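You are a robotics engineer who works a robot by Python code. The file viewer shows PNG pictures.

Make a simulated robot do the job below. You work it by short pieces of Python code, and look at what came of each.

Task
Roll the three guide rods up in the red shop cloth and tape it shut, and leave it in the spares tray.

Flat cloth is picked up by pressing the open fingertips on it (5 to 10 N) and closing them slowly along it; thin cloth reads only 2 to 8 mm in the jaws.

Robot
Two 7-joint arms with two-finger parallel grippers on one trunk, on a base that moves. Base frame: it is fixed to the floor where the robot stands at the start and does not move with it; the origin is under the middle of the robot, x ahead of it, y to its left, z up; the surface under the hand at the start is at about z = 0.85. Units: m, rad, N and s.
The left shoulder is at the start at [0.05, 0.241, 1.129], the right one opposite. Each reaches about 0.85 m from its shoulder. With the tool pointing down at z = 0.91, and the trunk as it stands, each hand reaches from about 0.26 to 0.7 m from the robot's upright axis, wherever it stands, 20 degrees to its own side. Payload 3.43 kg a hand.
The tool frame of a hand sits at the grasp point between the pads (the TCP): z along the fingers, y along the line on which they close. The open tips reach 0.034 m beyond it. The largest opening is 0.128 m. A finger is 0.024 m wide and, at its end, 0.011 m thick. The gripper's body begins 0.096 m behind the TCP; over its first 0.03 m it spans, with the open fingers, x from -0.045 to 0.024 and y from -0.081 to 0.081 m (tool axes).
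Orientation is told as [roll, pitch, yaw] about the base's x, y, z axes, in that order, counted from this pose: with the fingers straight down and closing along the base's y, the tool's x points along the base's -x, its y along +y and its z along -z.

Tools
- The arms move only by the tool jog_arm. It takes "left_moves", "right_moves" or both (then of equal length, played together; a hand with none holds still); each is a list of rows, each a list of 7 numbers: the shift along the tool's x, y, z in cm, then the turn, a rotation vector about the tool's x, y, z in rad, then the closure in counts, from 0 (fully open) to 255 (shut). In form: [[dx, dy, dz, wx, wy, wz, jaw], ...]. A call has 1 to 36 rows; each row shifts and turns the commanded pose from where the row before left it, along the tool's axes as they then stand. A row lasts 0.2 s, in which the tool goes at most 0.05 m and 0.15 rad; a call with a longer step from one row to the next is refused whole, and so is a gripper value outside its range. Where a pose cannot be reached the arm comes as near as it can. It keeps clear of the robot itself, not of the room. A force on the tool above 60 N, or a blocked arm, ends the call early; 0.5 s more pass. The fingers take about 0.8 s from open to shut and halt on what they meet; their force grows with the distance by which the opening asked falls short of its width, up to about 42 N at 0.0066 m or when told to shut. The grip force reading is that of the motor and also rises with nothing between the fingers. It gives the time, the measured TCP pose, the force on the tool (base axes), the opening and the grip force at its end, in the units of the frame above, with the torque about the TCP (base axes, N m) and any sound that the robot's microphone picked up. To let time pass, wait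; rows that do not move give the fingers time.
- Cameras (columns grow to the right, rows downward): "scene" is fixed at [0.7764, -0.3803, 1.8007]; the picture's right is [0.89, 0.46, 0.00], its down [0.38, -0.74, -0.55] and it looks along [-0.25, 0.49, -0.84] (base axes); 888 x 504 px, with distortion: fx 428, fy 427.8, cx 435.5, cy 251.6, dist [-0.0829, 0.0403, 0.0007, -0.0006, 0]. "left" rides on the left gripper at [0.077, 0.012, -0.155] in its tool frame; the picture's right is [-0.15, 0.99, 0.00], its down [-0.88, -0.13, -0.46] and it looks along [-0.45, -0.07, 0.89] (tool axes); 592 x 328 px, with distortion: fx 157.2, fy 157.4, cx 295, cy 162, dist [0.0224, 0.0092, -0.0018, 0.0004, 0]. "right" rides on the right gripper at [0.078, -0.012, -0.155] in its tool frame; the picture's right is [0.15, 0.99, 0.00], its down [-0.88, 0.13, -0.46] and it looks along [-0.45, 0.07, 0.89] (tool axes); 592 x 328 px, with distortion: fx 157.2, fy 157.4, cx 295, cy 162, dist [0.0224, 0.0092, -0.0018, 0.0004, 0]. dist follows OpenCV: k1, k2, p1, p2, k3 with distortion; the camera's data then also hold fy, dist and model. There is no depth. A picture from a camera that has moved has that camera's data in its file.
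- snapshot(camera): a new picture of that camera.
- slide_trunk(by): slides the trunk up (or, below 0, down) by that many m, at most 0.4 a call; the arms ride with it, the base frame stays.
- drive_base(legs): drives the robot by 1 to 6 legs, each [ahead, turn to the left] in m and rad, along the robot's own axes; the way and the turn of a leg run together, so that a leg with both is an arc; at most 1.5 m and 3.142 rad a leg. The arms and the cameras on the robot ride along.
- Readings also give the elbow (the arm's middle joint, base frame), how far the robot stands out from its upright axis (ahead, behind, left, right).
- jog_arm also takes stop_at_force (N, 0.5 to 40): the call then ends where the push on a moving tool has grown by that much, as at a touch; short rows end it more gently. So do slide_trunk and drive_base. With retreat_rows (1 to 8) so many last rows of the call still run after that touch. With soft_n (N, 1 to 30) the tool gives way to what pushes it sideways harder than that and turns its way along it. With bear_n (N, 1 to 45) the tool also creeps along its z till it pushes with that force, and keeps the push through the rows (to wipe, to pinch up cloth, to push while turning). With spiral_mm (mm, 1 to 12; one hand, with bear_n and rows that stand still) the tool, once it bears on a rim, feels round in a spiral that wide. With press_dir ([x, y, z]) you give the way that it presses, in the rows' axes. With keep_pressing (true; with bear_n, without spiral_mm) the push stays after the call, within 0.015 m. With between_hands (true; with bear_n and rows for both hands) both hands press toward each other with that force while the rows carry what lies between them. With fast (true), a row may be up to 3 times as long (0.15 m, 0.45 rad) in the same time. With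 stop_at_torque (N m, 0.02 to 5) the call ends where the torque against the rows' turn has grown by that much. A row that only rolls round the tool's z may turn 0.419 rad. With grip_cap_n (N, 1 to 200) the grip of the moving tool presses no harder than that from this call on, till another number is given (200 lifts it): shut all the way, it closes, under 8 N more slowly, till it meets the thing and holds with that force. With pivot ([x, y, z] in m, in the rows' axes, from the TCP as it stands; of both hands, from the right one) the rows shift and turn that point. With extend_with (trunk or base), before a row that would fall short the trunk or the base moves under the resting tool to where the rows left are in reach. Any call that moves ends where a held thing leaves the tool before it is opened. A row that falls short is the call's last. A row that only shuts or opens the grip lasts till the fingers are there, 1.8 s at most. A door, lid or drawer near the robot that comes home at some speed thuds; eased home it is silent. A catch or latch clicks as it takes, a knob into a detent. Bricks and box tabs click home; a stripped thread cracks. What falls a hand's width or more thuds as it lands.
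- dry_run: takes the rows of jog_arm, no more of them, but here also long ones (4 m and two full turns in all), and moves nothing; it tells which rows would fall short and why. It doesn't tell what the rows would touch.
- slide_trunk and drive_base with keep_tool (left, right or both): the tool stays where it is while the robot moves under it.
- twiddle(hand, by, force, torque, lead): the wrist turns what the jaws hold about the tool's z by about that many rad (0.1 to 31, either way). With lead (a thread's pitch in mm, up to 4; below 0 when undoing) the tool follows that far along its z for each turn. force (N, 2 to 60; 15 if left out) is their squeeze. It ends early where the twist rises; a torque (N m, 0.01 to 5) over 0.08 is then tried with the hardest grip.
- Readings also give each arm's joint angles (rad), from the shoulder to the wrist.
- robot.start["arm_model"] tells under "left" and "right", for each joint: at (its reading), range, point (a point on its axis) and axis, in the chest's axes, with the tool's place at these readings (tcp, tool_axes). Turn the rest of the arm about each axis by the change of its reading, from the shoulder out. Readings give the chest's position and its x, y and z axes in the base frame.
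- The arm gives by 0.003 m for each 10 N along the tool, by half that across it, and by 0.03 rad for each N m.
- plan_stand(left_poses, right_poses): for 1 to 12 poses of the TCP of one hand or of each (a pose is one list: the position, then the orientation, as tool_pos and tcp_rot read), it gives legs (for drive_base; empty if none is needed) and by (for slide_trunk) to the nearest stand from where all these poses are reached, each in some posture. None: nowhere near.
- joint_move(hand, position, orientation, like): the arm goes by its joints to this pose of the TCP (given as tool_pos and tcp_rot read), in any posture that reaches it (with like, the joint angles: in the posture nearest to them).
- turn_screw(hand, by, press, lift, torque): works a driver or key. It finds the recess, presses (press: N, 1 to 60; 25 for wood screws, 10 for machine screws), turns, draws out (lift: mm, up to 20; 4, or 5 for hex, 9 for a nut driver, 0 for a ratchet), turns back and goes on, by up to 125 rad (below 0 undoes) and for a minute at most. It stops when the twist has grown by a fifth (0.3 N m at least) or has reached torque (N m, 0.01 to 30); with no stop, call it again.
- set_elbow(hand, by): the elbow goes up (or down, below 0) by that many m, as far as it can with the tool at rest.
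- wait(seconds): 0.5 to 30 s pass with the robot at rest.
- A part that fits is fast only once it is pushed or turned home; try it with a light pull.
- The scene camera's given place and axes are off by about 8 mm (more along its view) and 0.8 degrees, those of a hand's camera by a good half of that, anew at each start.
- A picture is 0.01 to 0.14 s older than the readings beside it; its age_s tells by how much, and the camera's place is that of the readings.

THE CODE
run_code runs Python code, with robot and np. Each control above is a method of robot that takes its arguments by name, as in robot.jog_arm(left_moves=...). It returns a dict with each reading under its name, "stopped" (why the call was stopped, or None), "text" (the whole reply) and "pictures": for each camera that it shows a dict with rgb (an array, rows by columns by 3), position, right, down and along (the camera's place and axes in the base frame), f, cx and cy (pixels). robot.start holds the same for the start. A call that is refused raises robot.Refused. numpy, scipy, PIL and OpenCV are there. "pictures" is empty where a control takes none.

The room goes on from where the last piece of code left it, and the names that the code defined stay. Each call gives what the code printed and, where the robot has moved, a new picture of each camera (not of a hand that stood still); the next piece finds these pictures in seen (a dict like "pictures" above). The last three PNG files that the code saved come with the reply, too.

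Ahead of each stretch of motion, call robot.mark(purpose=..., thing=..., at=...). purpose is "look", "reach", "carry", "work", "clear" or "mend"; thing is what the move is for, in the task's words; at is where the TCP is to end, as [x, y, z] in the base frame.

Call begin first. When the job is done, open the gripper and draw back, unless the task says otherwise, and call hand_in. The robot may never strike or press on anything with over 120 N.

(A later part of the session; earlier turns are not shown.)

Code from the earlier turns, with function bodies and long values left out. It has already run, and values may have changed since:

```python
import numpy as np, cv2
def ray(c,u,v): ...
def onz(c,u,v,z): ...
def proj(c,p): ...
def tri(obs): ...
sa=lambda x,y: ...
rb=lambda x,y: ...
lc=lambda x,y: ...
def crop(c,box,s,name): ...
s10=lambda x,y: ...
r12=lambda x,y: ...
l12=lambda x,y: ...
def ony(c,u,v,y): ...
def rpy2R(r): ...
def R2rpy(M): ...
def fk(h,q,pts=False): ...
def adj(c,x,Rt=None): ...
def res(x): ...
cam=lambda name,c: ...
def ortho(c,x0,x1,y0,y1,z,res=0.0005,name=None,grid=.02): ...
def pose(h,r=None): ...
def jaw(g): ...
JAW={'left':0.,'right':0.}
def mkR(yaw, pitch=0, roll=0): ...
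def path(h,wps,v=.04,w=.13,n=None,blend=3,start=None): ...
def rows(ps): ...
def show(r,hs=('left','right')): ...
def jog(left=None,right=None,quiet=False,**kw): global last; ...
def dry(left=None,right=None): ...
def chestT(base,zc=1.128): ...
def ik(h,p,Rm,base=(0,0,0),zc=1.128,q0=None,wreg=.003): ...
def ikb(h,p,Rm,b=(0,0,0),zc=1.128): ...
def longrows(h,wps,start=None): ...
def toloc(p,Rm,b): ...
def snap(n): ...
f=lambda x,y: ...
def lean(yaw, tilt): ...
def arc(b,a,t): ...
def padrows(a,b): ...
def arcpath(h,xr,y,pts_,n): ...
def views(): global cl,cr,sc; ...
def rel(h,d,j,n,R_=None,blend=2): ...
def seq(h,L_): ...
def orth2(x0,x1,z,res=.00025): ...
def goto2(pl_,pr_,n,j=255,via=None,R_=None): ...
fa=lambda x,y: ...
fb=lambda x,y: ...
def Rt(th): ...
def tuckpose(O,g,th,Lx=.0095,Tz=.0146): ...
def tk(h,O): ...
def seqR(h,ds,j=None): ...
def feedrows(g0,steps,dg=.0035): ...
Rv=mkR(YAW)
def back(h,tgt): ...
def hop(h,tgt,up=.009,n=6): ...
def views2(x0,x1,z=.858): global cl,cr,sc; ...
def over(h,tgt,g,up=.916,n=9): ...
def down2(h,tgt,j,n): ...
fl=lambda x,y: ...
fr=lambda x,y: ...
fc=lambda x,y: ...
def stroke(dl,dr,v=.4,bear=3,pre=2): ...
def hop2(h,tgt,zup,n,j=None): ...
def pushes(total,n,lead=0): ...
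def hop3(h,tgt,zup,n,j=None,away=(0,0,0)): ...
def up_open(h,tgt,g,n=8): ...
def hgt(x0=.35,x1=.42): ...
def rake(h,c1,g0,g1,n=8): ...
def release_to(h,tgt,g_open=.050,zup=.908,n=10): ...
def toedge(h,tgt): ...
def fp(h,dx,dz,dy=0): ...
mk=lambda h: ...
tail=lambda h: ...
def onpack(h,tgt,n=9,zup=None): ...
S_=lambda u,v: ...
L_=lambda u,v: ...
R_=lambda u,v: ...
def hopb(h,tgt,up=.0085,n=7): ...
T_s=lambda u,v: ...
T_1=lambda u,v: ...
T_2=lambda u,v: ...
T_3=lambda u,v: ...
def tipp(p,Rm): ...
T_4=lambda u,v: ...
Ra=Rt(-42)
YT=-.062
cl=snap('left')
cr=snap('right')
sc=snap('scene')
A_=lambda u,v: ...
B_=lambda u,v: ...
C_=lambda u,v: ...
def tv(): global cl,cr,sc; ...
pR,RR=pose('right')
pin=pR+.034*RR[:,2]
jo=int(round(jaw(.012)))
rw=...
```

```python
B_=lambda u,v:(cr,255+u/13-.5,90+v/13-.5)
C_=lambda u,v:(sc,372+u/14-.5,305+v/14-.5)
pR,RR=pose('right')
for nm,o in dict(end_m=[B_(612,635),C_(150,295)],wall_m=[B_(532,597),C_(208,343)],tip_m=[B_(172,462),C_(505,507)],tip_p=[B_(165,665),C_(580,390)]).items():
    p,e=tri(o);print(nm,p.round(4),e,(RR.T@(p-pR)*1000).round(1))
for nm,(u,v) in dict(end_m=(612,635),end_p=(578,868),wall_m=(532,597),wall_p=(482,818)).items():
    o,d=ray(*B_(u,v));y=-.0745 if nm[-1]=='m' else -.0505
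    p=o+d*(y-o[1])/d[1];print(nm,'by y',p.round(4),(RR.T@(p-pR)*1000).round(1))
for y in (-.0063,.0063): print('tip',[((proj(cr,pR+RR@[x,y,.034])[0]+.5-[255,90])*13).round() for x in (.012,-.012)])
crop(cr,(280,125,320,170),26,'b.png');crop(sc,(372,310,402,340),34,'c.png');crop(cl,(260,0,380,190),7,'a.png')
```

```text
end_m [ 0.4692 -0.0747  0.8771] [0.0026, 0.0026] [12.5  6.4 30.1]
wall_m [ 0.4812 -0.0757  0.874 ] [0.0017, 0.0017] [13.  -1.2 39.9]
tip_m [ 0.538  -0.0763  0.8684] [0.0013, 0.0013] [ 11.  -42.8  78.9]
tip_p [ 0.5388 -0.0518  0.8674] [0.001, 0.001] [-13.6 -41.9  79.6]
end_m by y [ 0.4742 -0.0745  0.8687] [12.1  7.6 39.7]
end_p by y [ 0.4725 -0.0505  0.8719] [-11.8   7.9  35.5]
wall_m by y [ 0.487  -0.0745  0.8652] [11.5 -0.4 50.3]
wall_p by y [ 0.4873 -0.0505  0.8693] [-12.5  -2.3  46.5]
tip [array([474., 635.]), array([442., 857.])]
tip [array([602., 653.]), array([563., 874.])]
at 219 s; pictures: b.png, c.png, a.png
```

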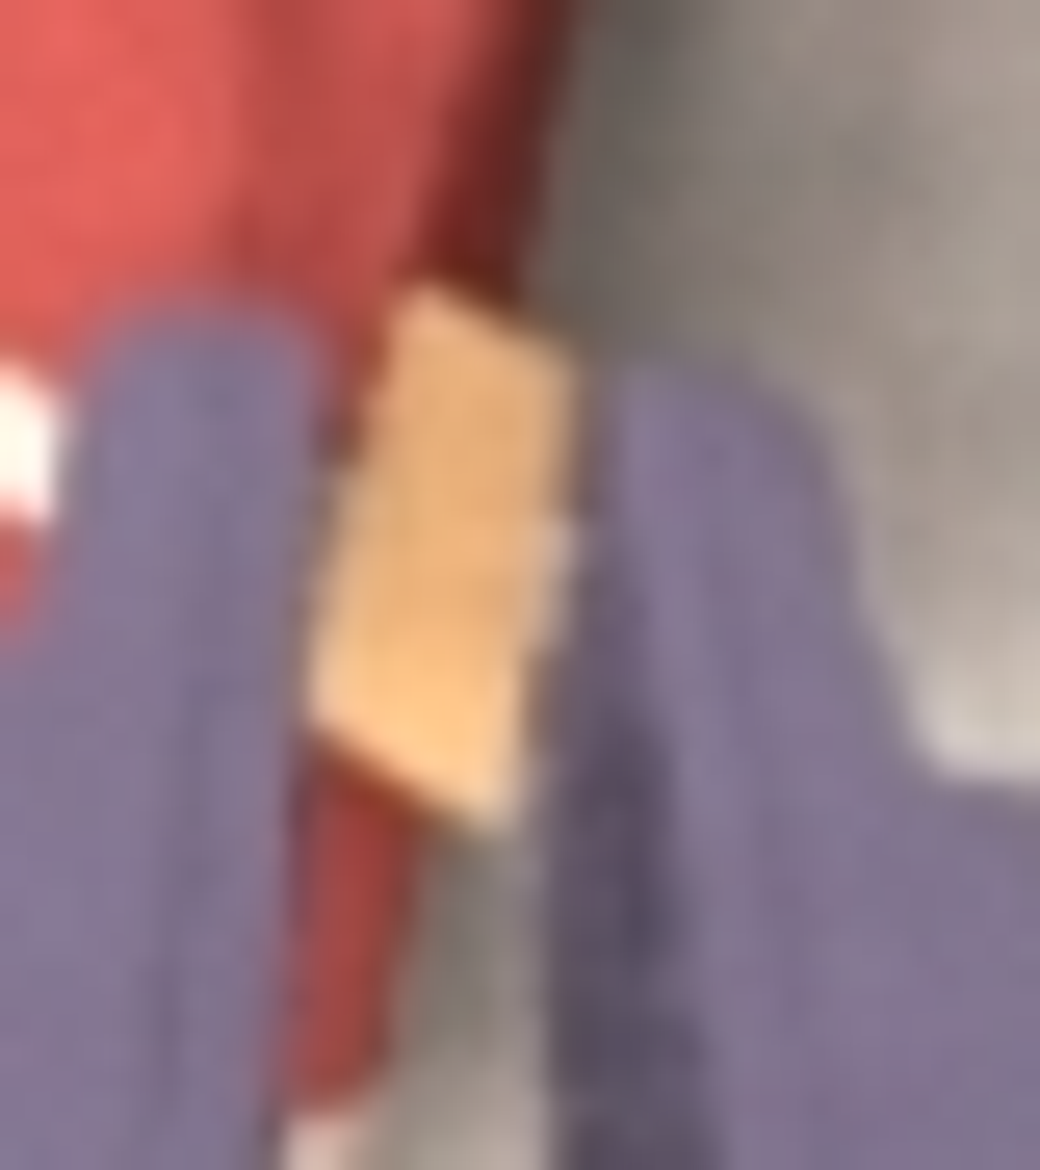

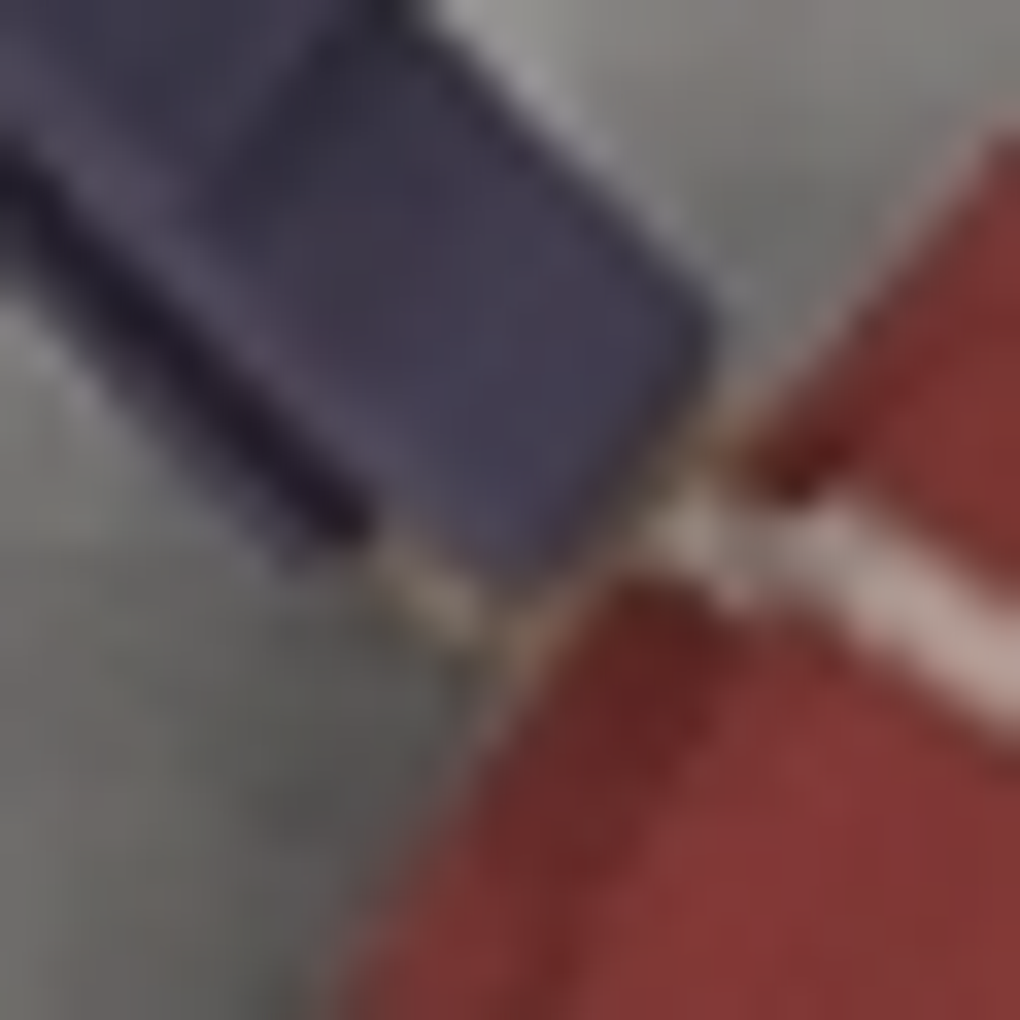

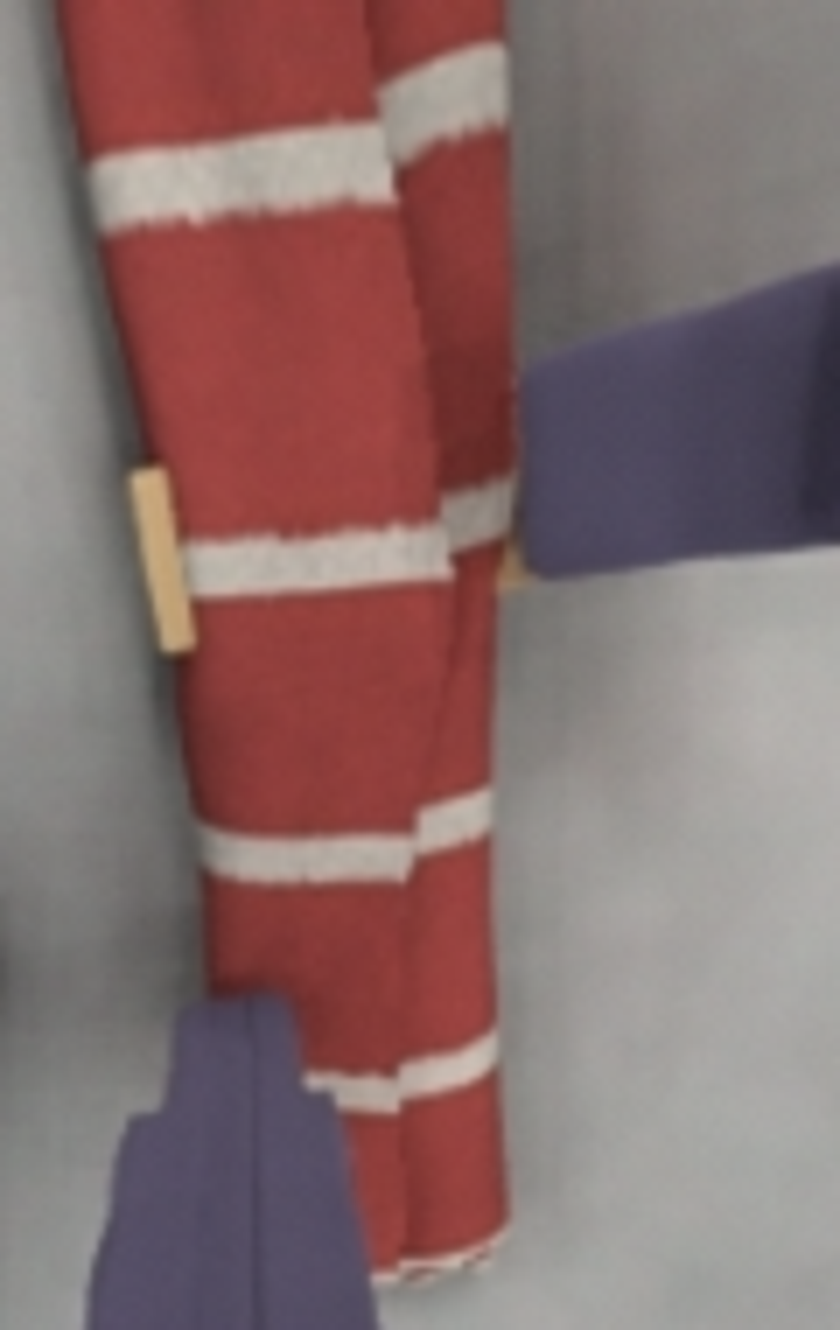

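```python
pR,RR=pose('right');pin=pR+.034*RR[:,2]
rw=rows(path('right',[(tipp(pin+[-.006,0,-.001],Rt(-36)),Rt(-36),None,.004),(tipp(pin+[-.014,-.002,.003],Rt(-32)),Rt(-32),None,.006)],blend=2))
r=jog(right=rw,stop_at_force=2.5)
tv();ortho(cl,.46,.555,-.125,.0,.868,.0001,'a.png',.01)
```

```text
t 220.7 stopped: None
  right [0.4457, -0.0645, 0.9086] [-31.9  -0.2  87.3] F [0.1, 0.9, 0.2] M [0.01, 0.03, 0.03] gap 0.0126 gf 0.1 q [1.309, 0.312, -1.363, 1.962, -2.316, 1.707, 2.976]
   left_still pressing with: 4 | right joints allow a turn about the tool's z of: [0.524, -6.283]
pinch [ 0.4637 -0.0653  0.8797]
at 221 s; pictures: scene, right, c.png, b.png, a.png
```

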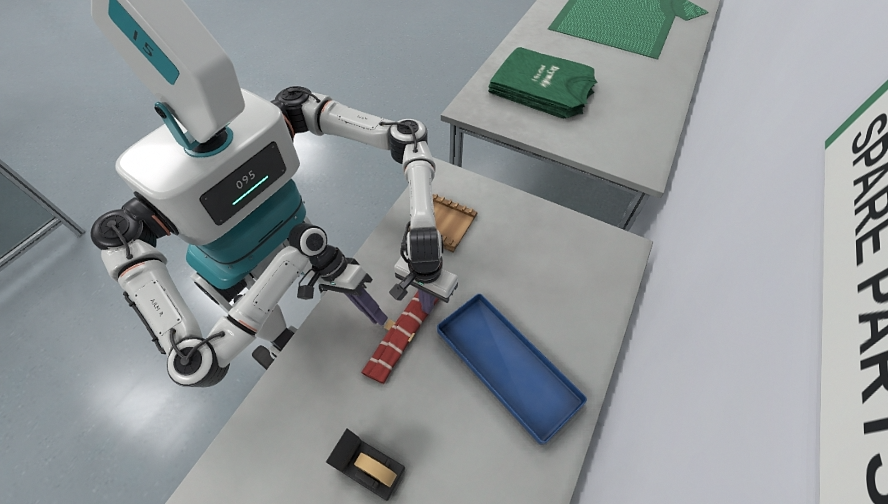

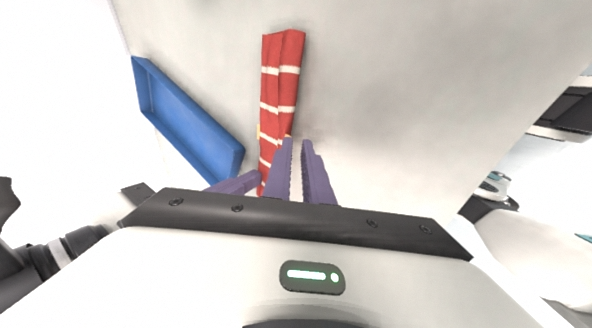

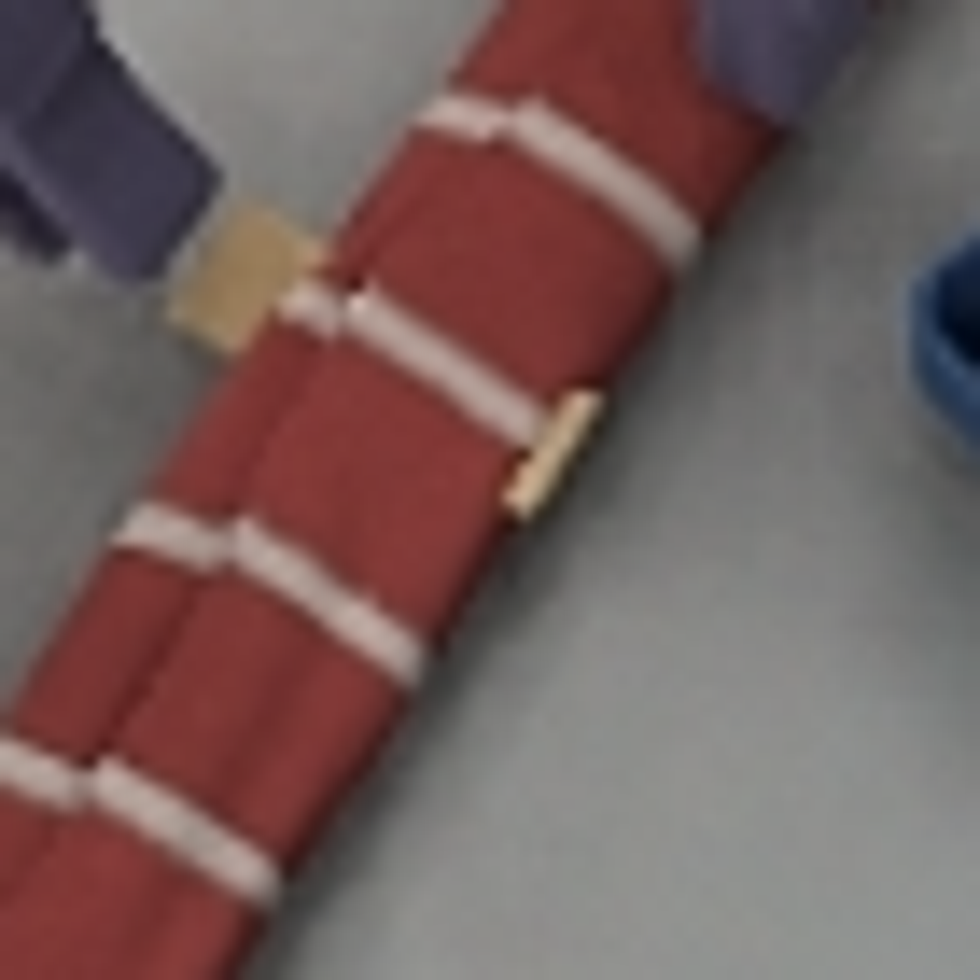

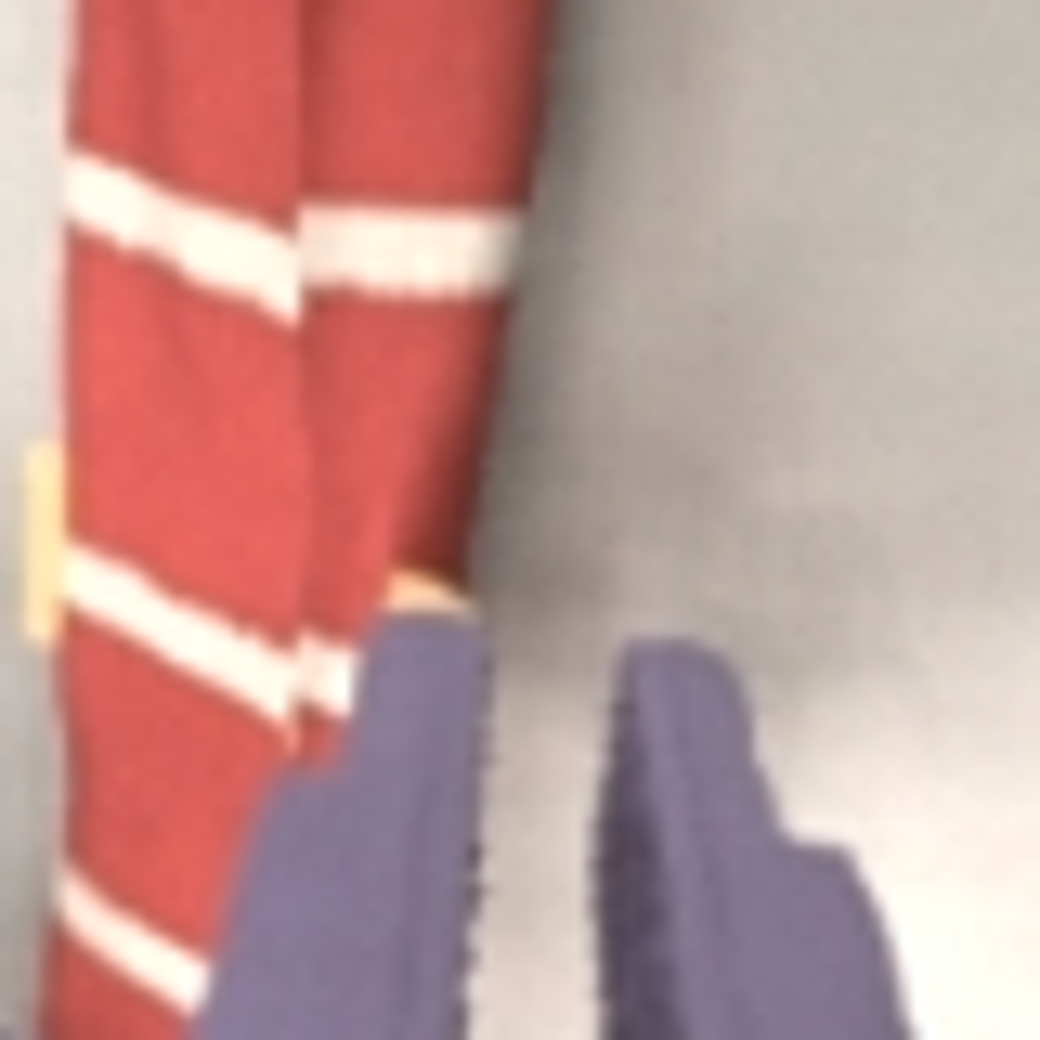

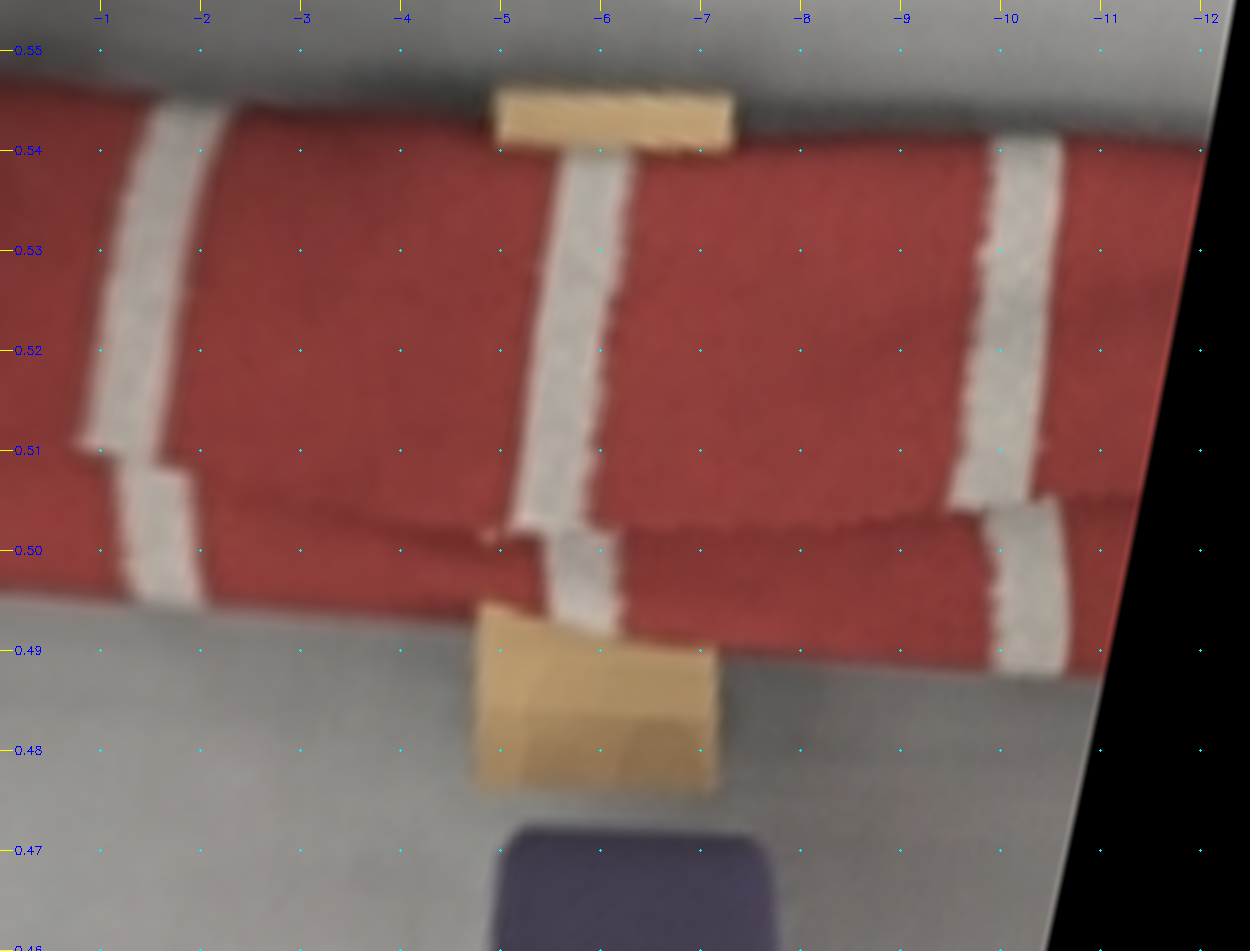

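```python
robot.mark(purpose='work',thing='press the tape strip onto the roll',at=[0.526,-0.061,0.90])
pR,RR=pose('right');pL,RL=pose('left')
rr=rows(path('right',[(pR+[-.025,-.02,.03],Rt(-26),None,.02),((.385,-.20,.985),Rt(-12),None,.04),((.37,-.29,1.0),Rt(-5),None,.04)],n=13,blend=3))
ll=rows(path('left',[(pL+[0,0,.013],None,None,.0035),((.527,-.058,.9125),Rv,None,.016),((.526,-.061,.905),Rv,None,.004)],n=13,blend=2))
dry(left=ll,right=rr)
r=jog(left=ll,right=rr)
cl=snap('left');cr=snap('right');sc=snap('scene')
crop(sc,(340,280,470,400),8,'c.png');crop(cl,(230,0,380,210),6,'a.png');crop(cr,(130,60,400,220),5,'b.png')
```

```text
every row is in reach
t 223.8 stopped: None
  left [0.5272, -0.0608, 0.9019] [-0.2  0.1 87.4] F [0.5, 0.3, -0.9] M [0.0, -0.01, -0.01] gap 0.0 gf 32.8 q [1.583, 0.045, -1.543, 0.974, -1.576, 1.6, -0.534]
  right [0.3715, -0.2902, 0.9993] [-4.9 -0.1 87.5] F [-0.5, 0.6, -0.3] M [-0.01, -0.01, 0.02] gap 0.0126 gf 0.1 q [1.614, 0.934, -1.258, 1.925, -1.491, 1.831, 2.464]
   left joints allow a turn about the tool's z of: [2.443, -3.491] | right joints allow a turn about the tool's z of: [0.524, -5.411]
at 224 s; pictures: scene, right, left, c.png, a.png, b.png
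```

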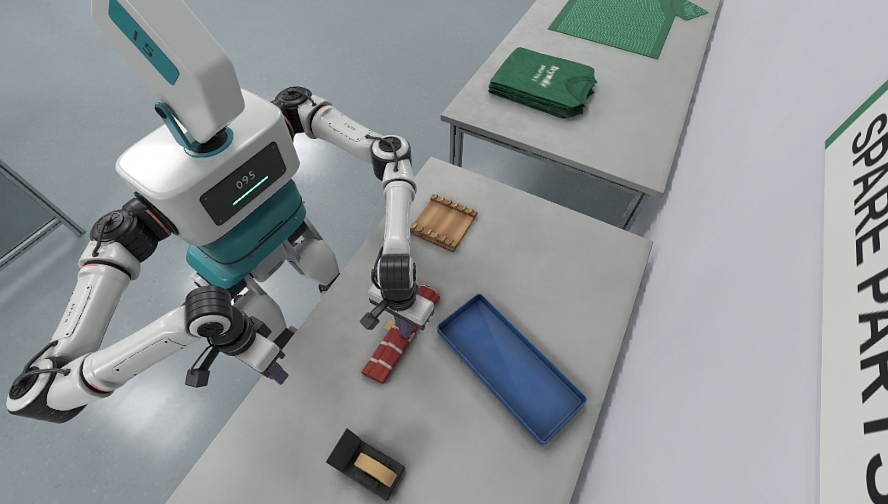

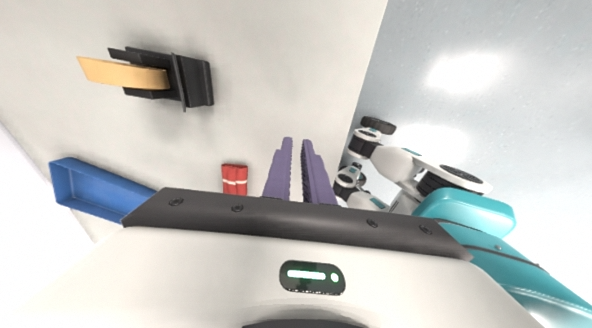

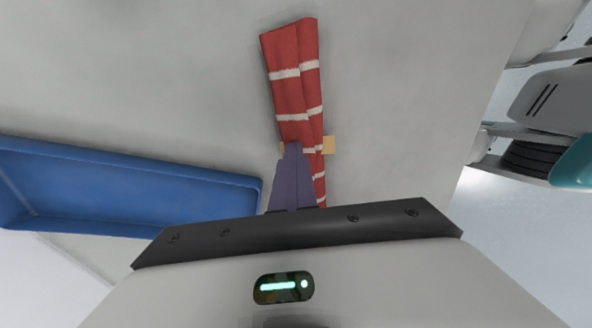

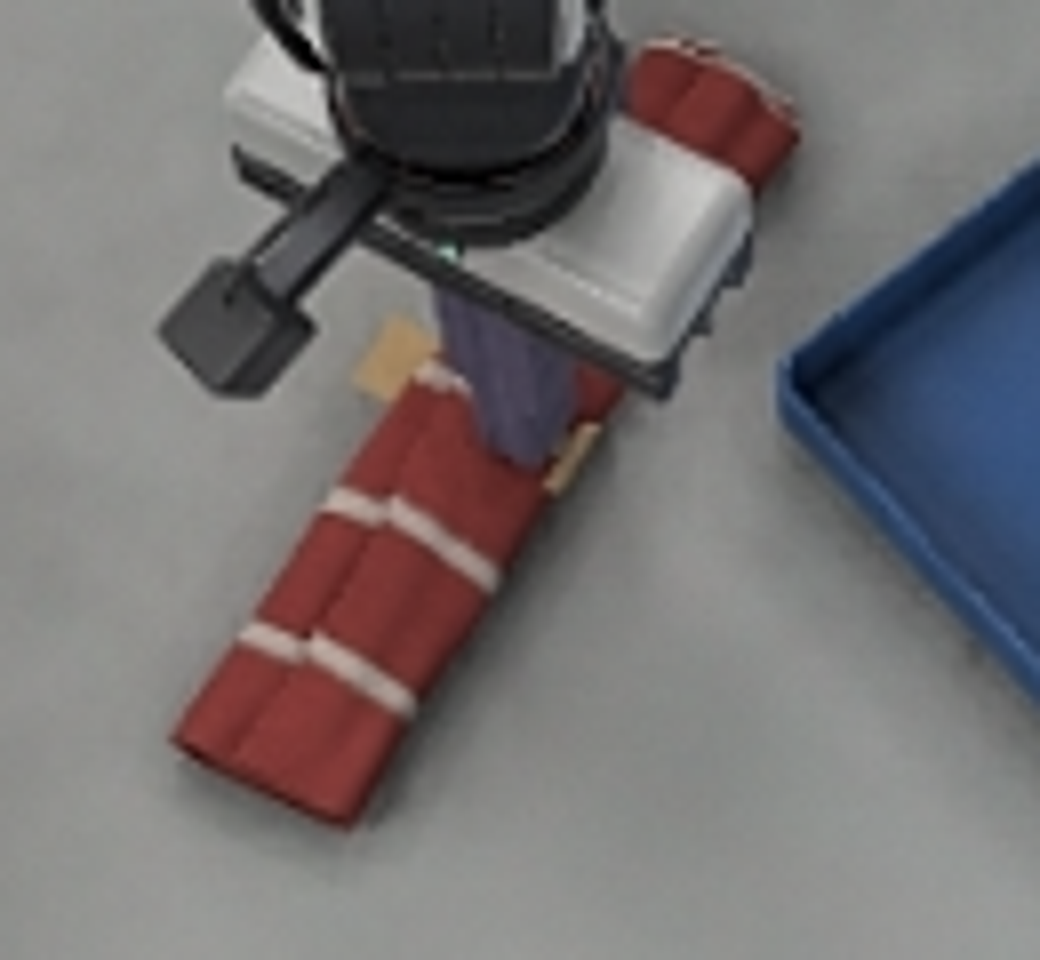

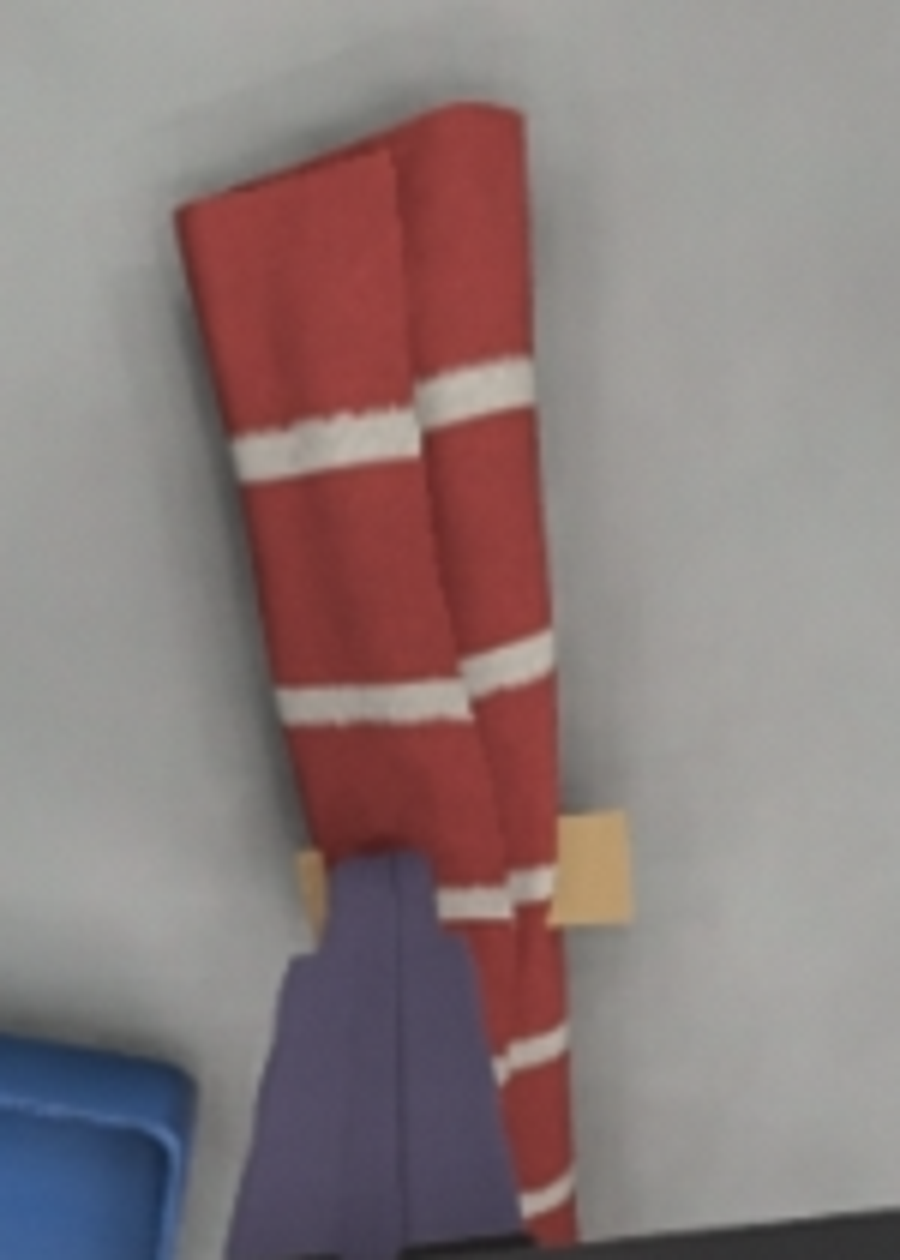

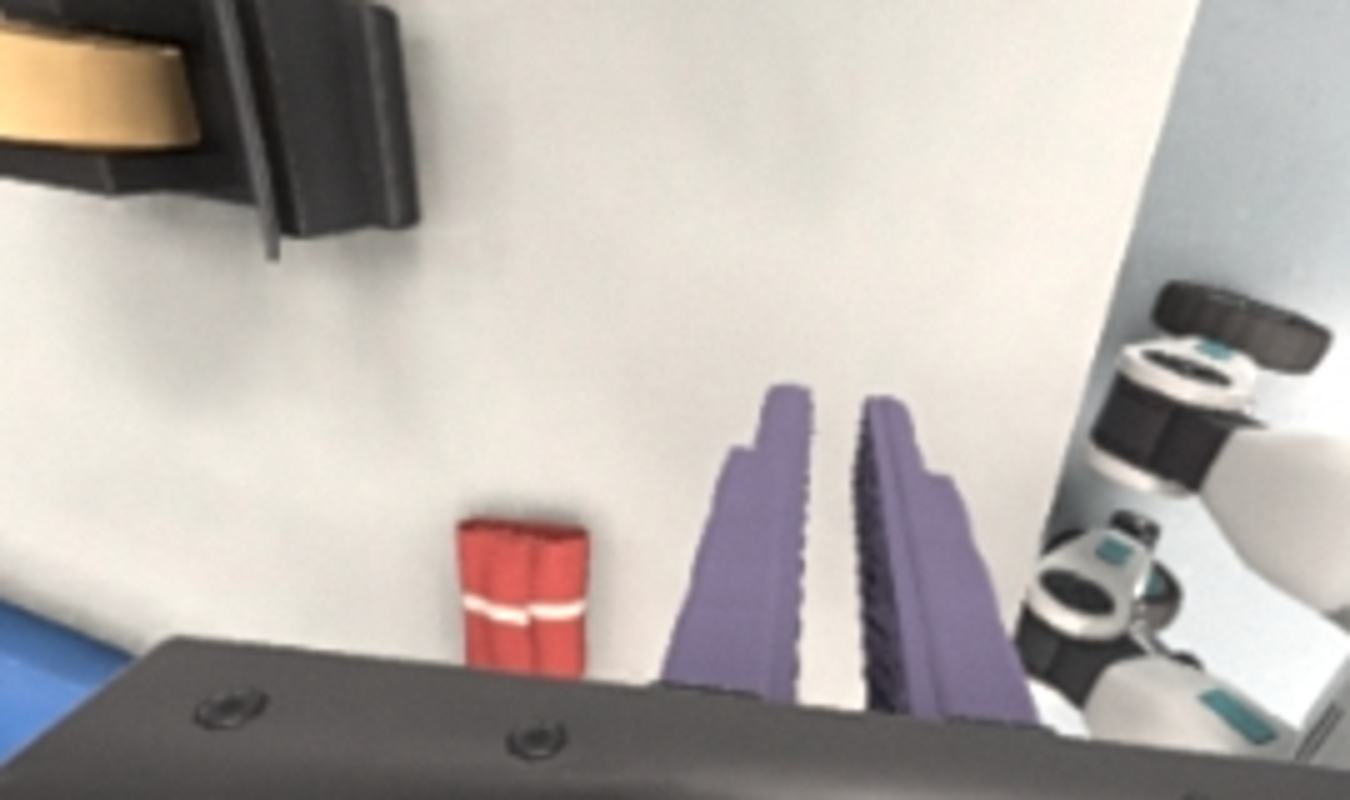

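```python
r=jog(left=[[0,0,0,0,0,0,255]]*6,bear_n=10)
r=jog(left=hopb('left',(.4985,-.060,.9075),up=.013,n=7))
cl=snap('left');cr=snap('right');sc=snap('scene')
crop(sc,(372,305,442,375),14,'c.png');ortho(cl,.46,.555,-.125,.0,.868,.0001,'a.png',.01)
```

```text
t 225.2 stopped: None
  left [0.527, -0.0612, 0.9003] [-0.2  0.1 87.4] F [0.0, 1.0, 9.9] M [0.04, 0.07, 0.01] gap 0.0 gf 32.6 q [1.58, 0.042, -1.545, 0.969, -1.58, 1.595, -0.539]
   left_mean force: [0.15, 0.6, 7.96] | right_mean force: [0.18, 0.02, -0.04] | left joints allow a turn about the tool's z of: [2.443, -3.491]
t 227.1 stopped: None
  left [0.4975, -0.0592, 0.9023] [-0.2  0.1 87.4] F [-0.5, 0.6, 0.3] M [0.03, -0.01, -0.02] gap 0.0 gf 32.8 q [1.583, 0.106, -1.541, 1.157, -1.574, 1.602, -0.414]
   left joints allow a turn about the tool's z of: [2.443, -3.316]
at 227 s; pictures: scene, left, c.png, a.png
```

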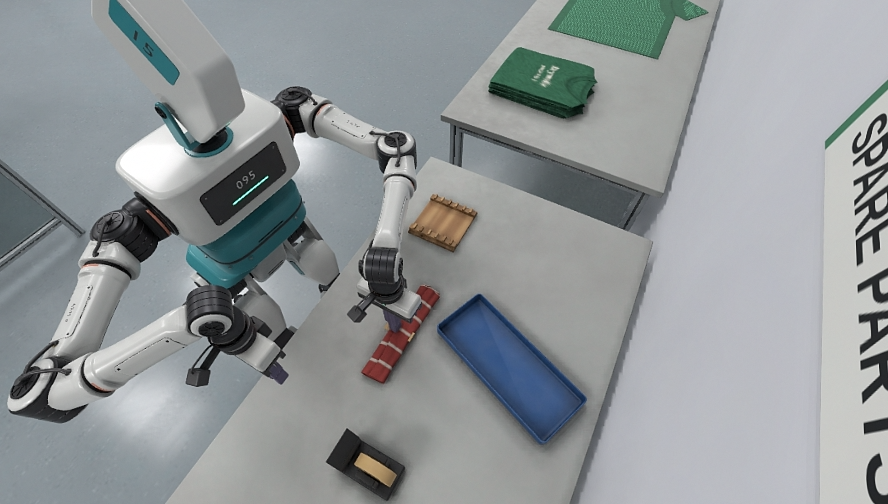

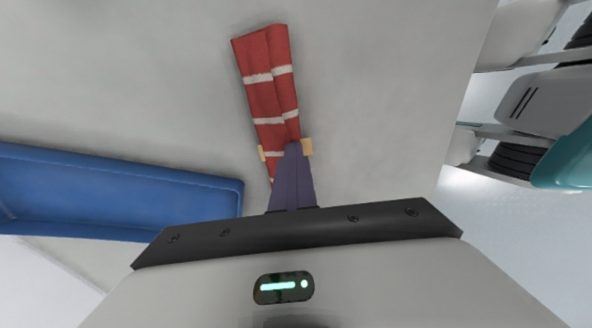

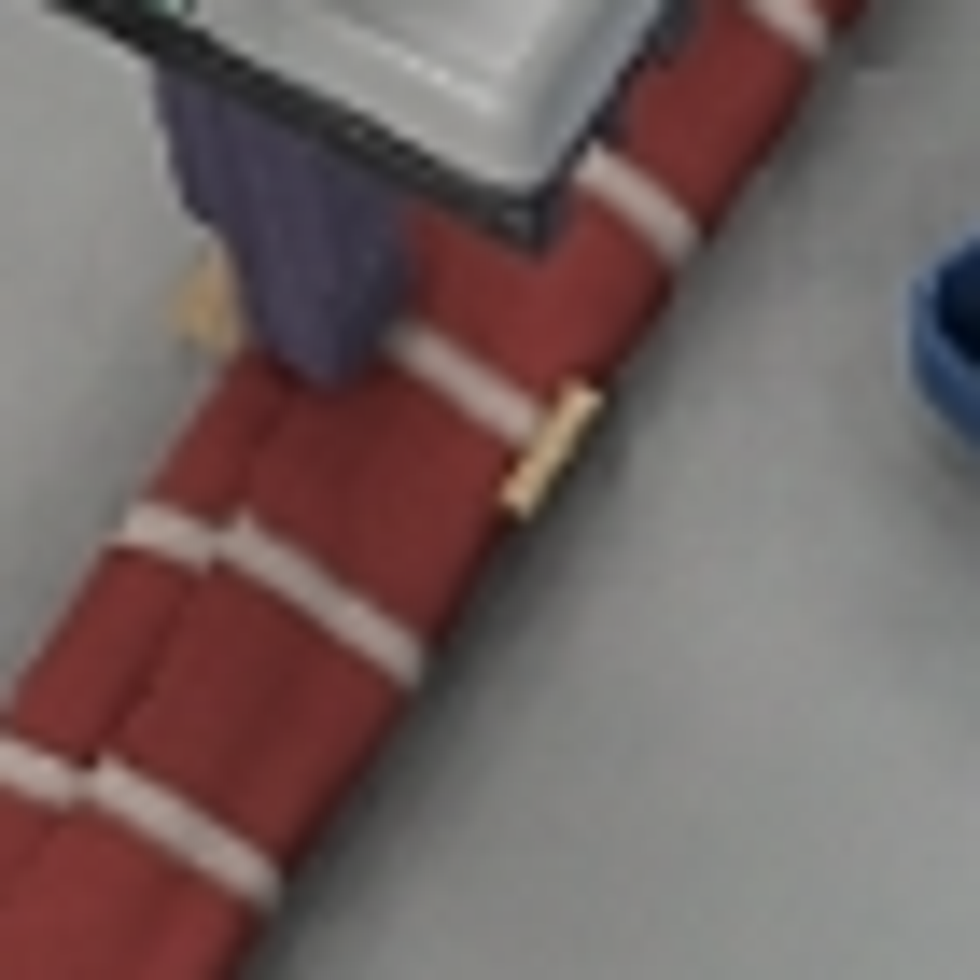

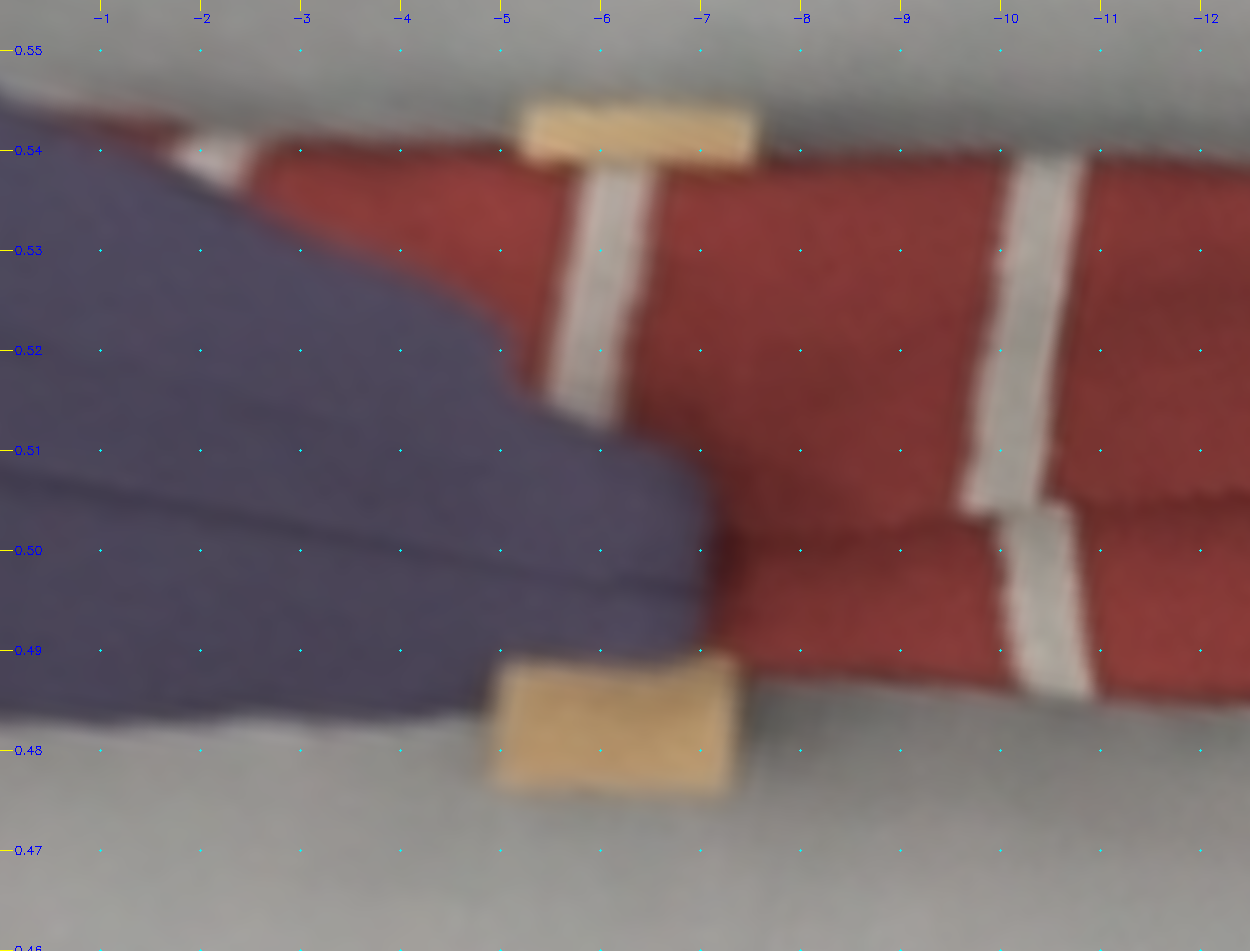

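```python
wts=np.r_[.5,np.ones(6),.5];wts/=wts.sum()
rw=[[0,0,0,0,0,0,255]]*4+[[0,float(-2.7*w_),0,0,0,0,255] for w_ in wts]+[[0,0,0,0,0,0,255]]*2
r=jog(left=rw,bear_n=8)
cl=snap('left');cr=snap('right');sc=snap('scene')
crop(sc,(340,280,470,400),8,'c.png');ortho(cl,.47,.575,-.14,.0,.868,.00011,'a.png',.01);crop(cl,(230,0,380,210),6,'b.png')
```

```text
t 230.1 stopped: None
  left [0.5248, -0.0617, 0.9008] [-0.3  0.2 87.5] F [-0.8, 1.1, 6.3] M [0.04, -0.02, 0.01] gap 0.0 gf 32.9 q [1.58, 0.052, -1.545, 0.993, -1.58, 1.595, -0.524]
   left_mean force: [-0.12, 0.51, 8.01] | right_mean force: [-0.06, 0.5, -0.04] | left joints allow a turn about the tool's z of: [2.443, -3.491]
at 230 s; pictures: scene, left, c.png, a.png, b.png
```

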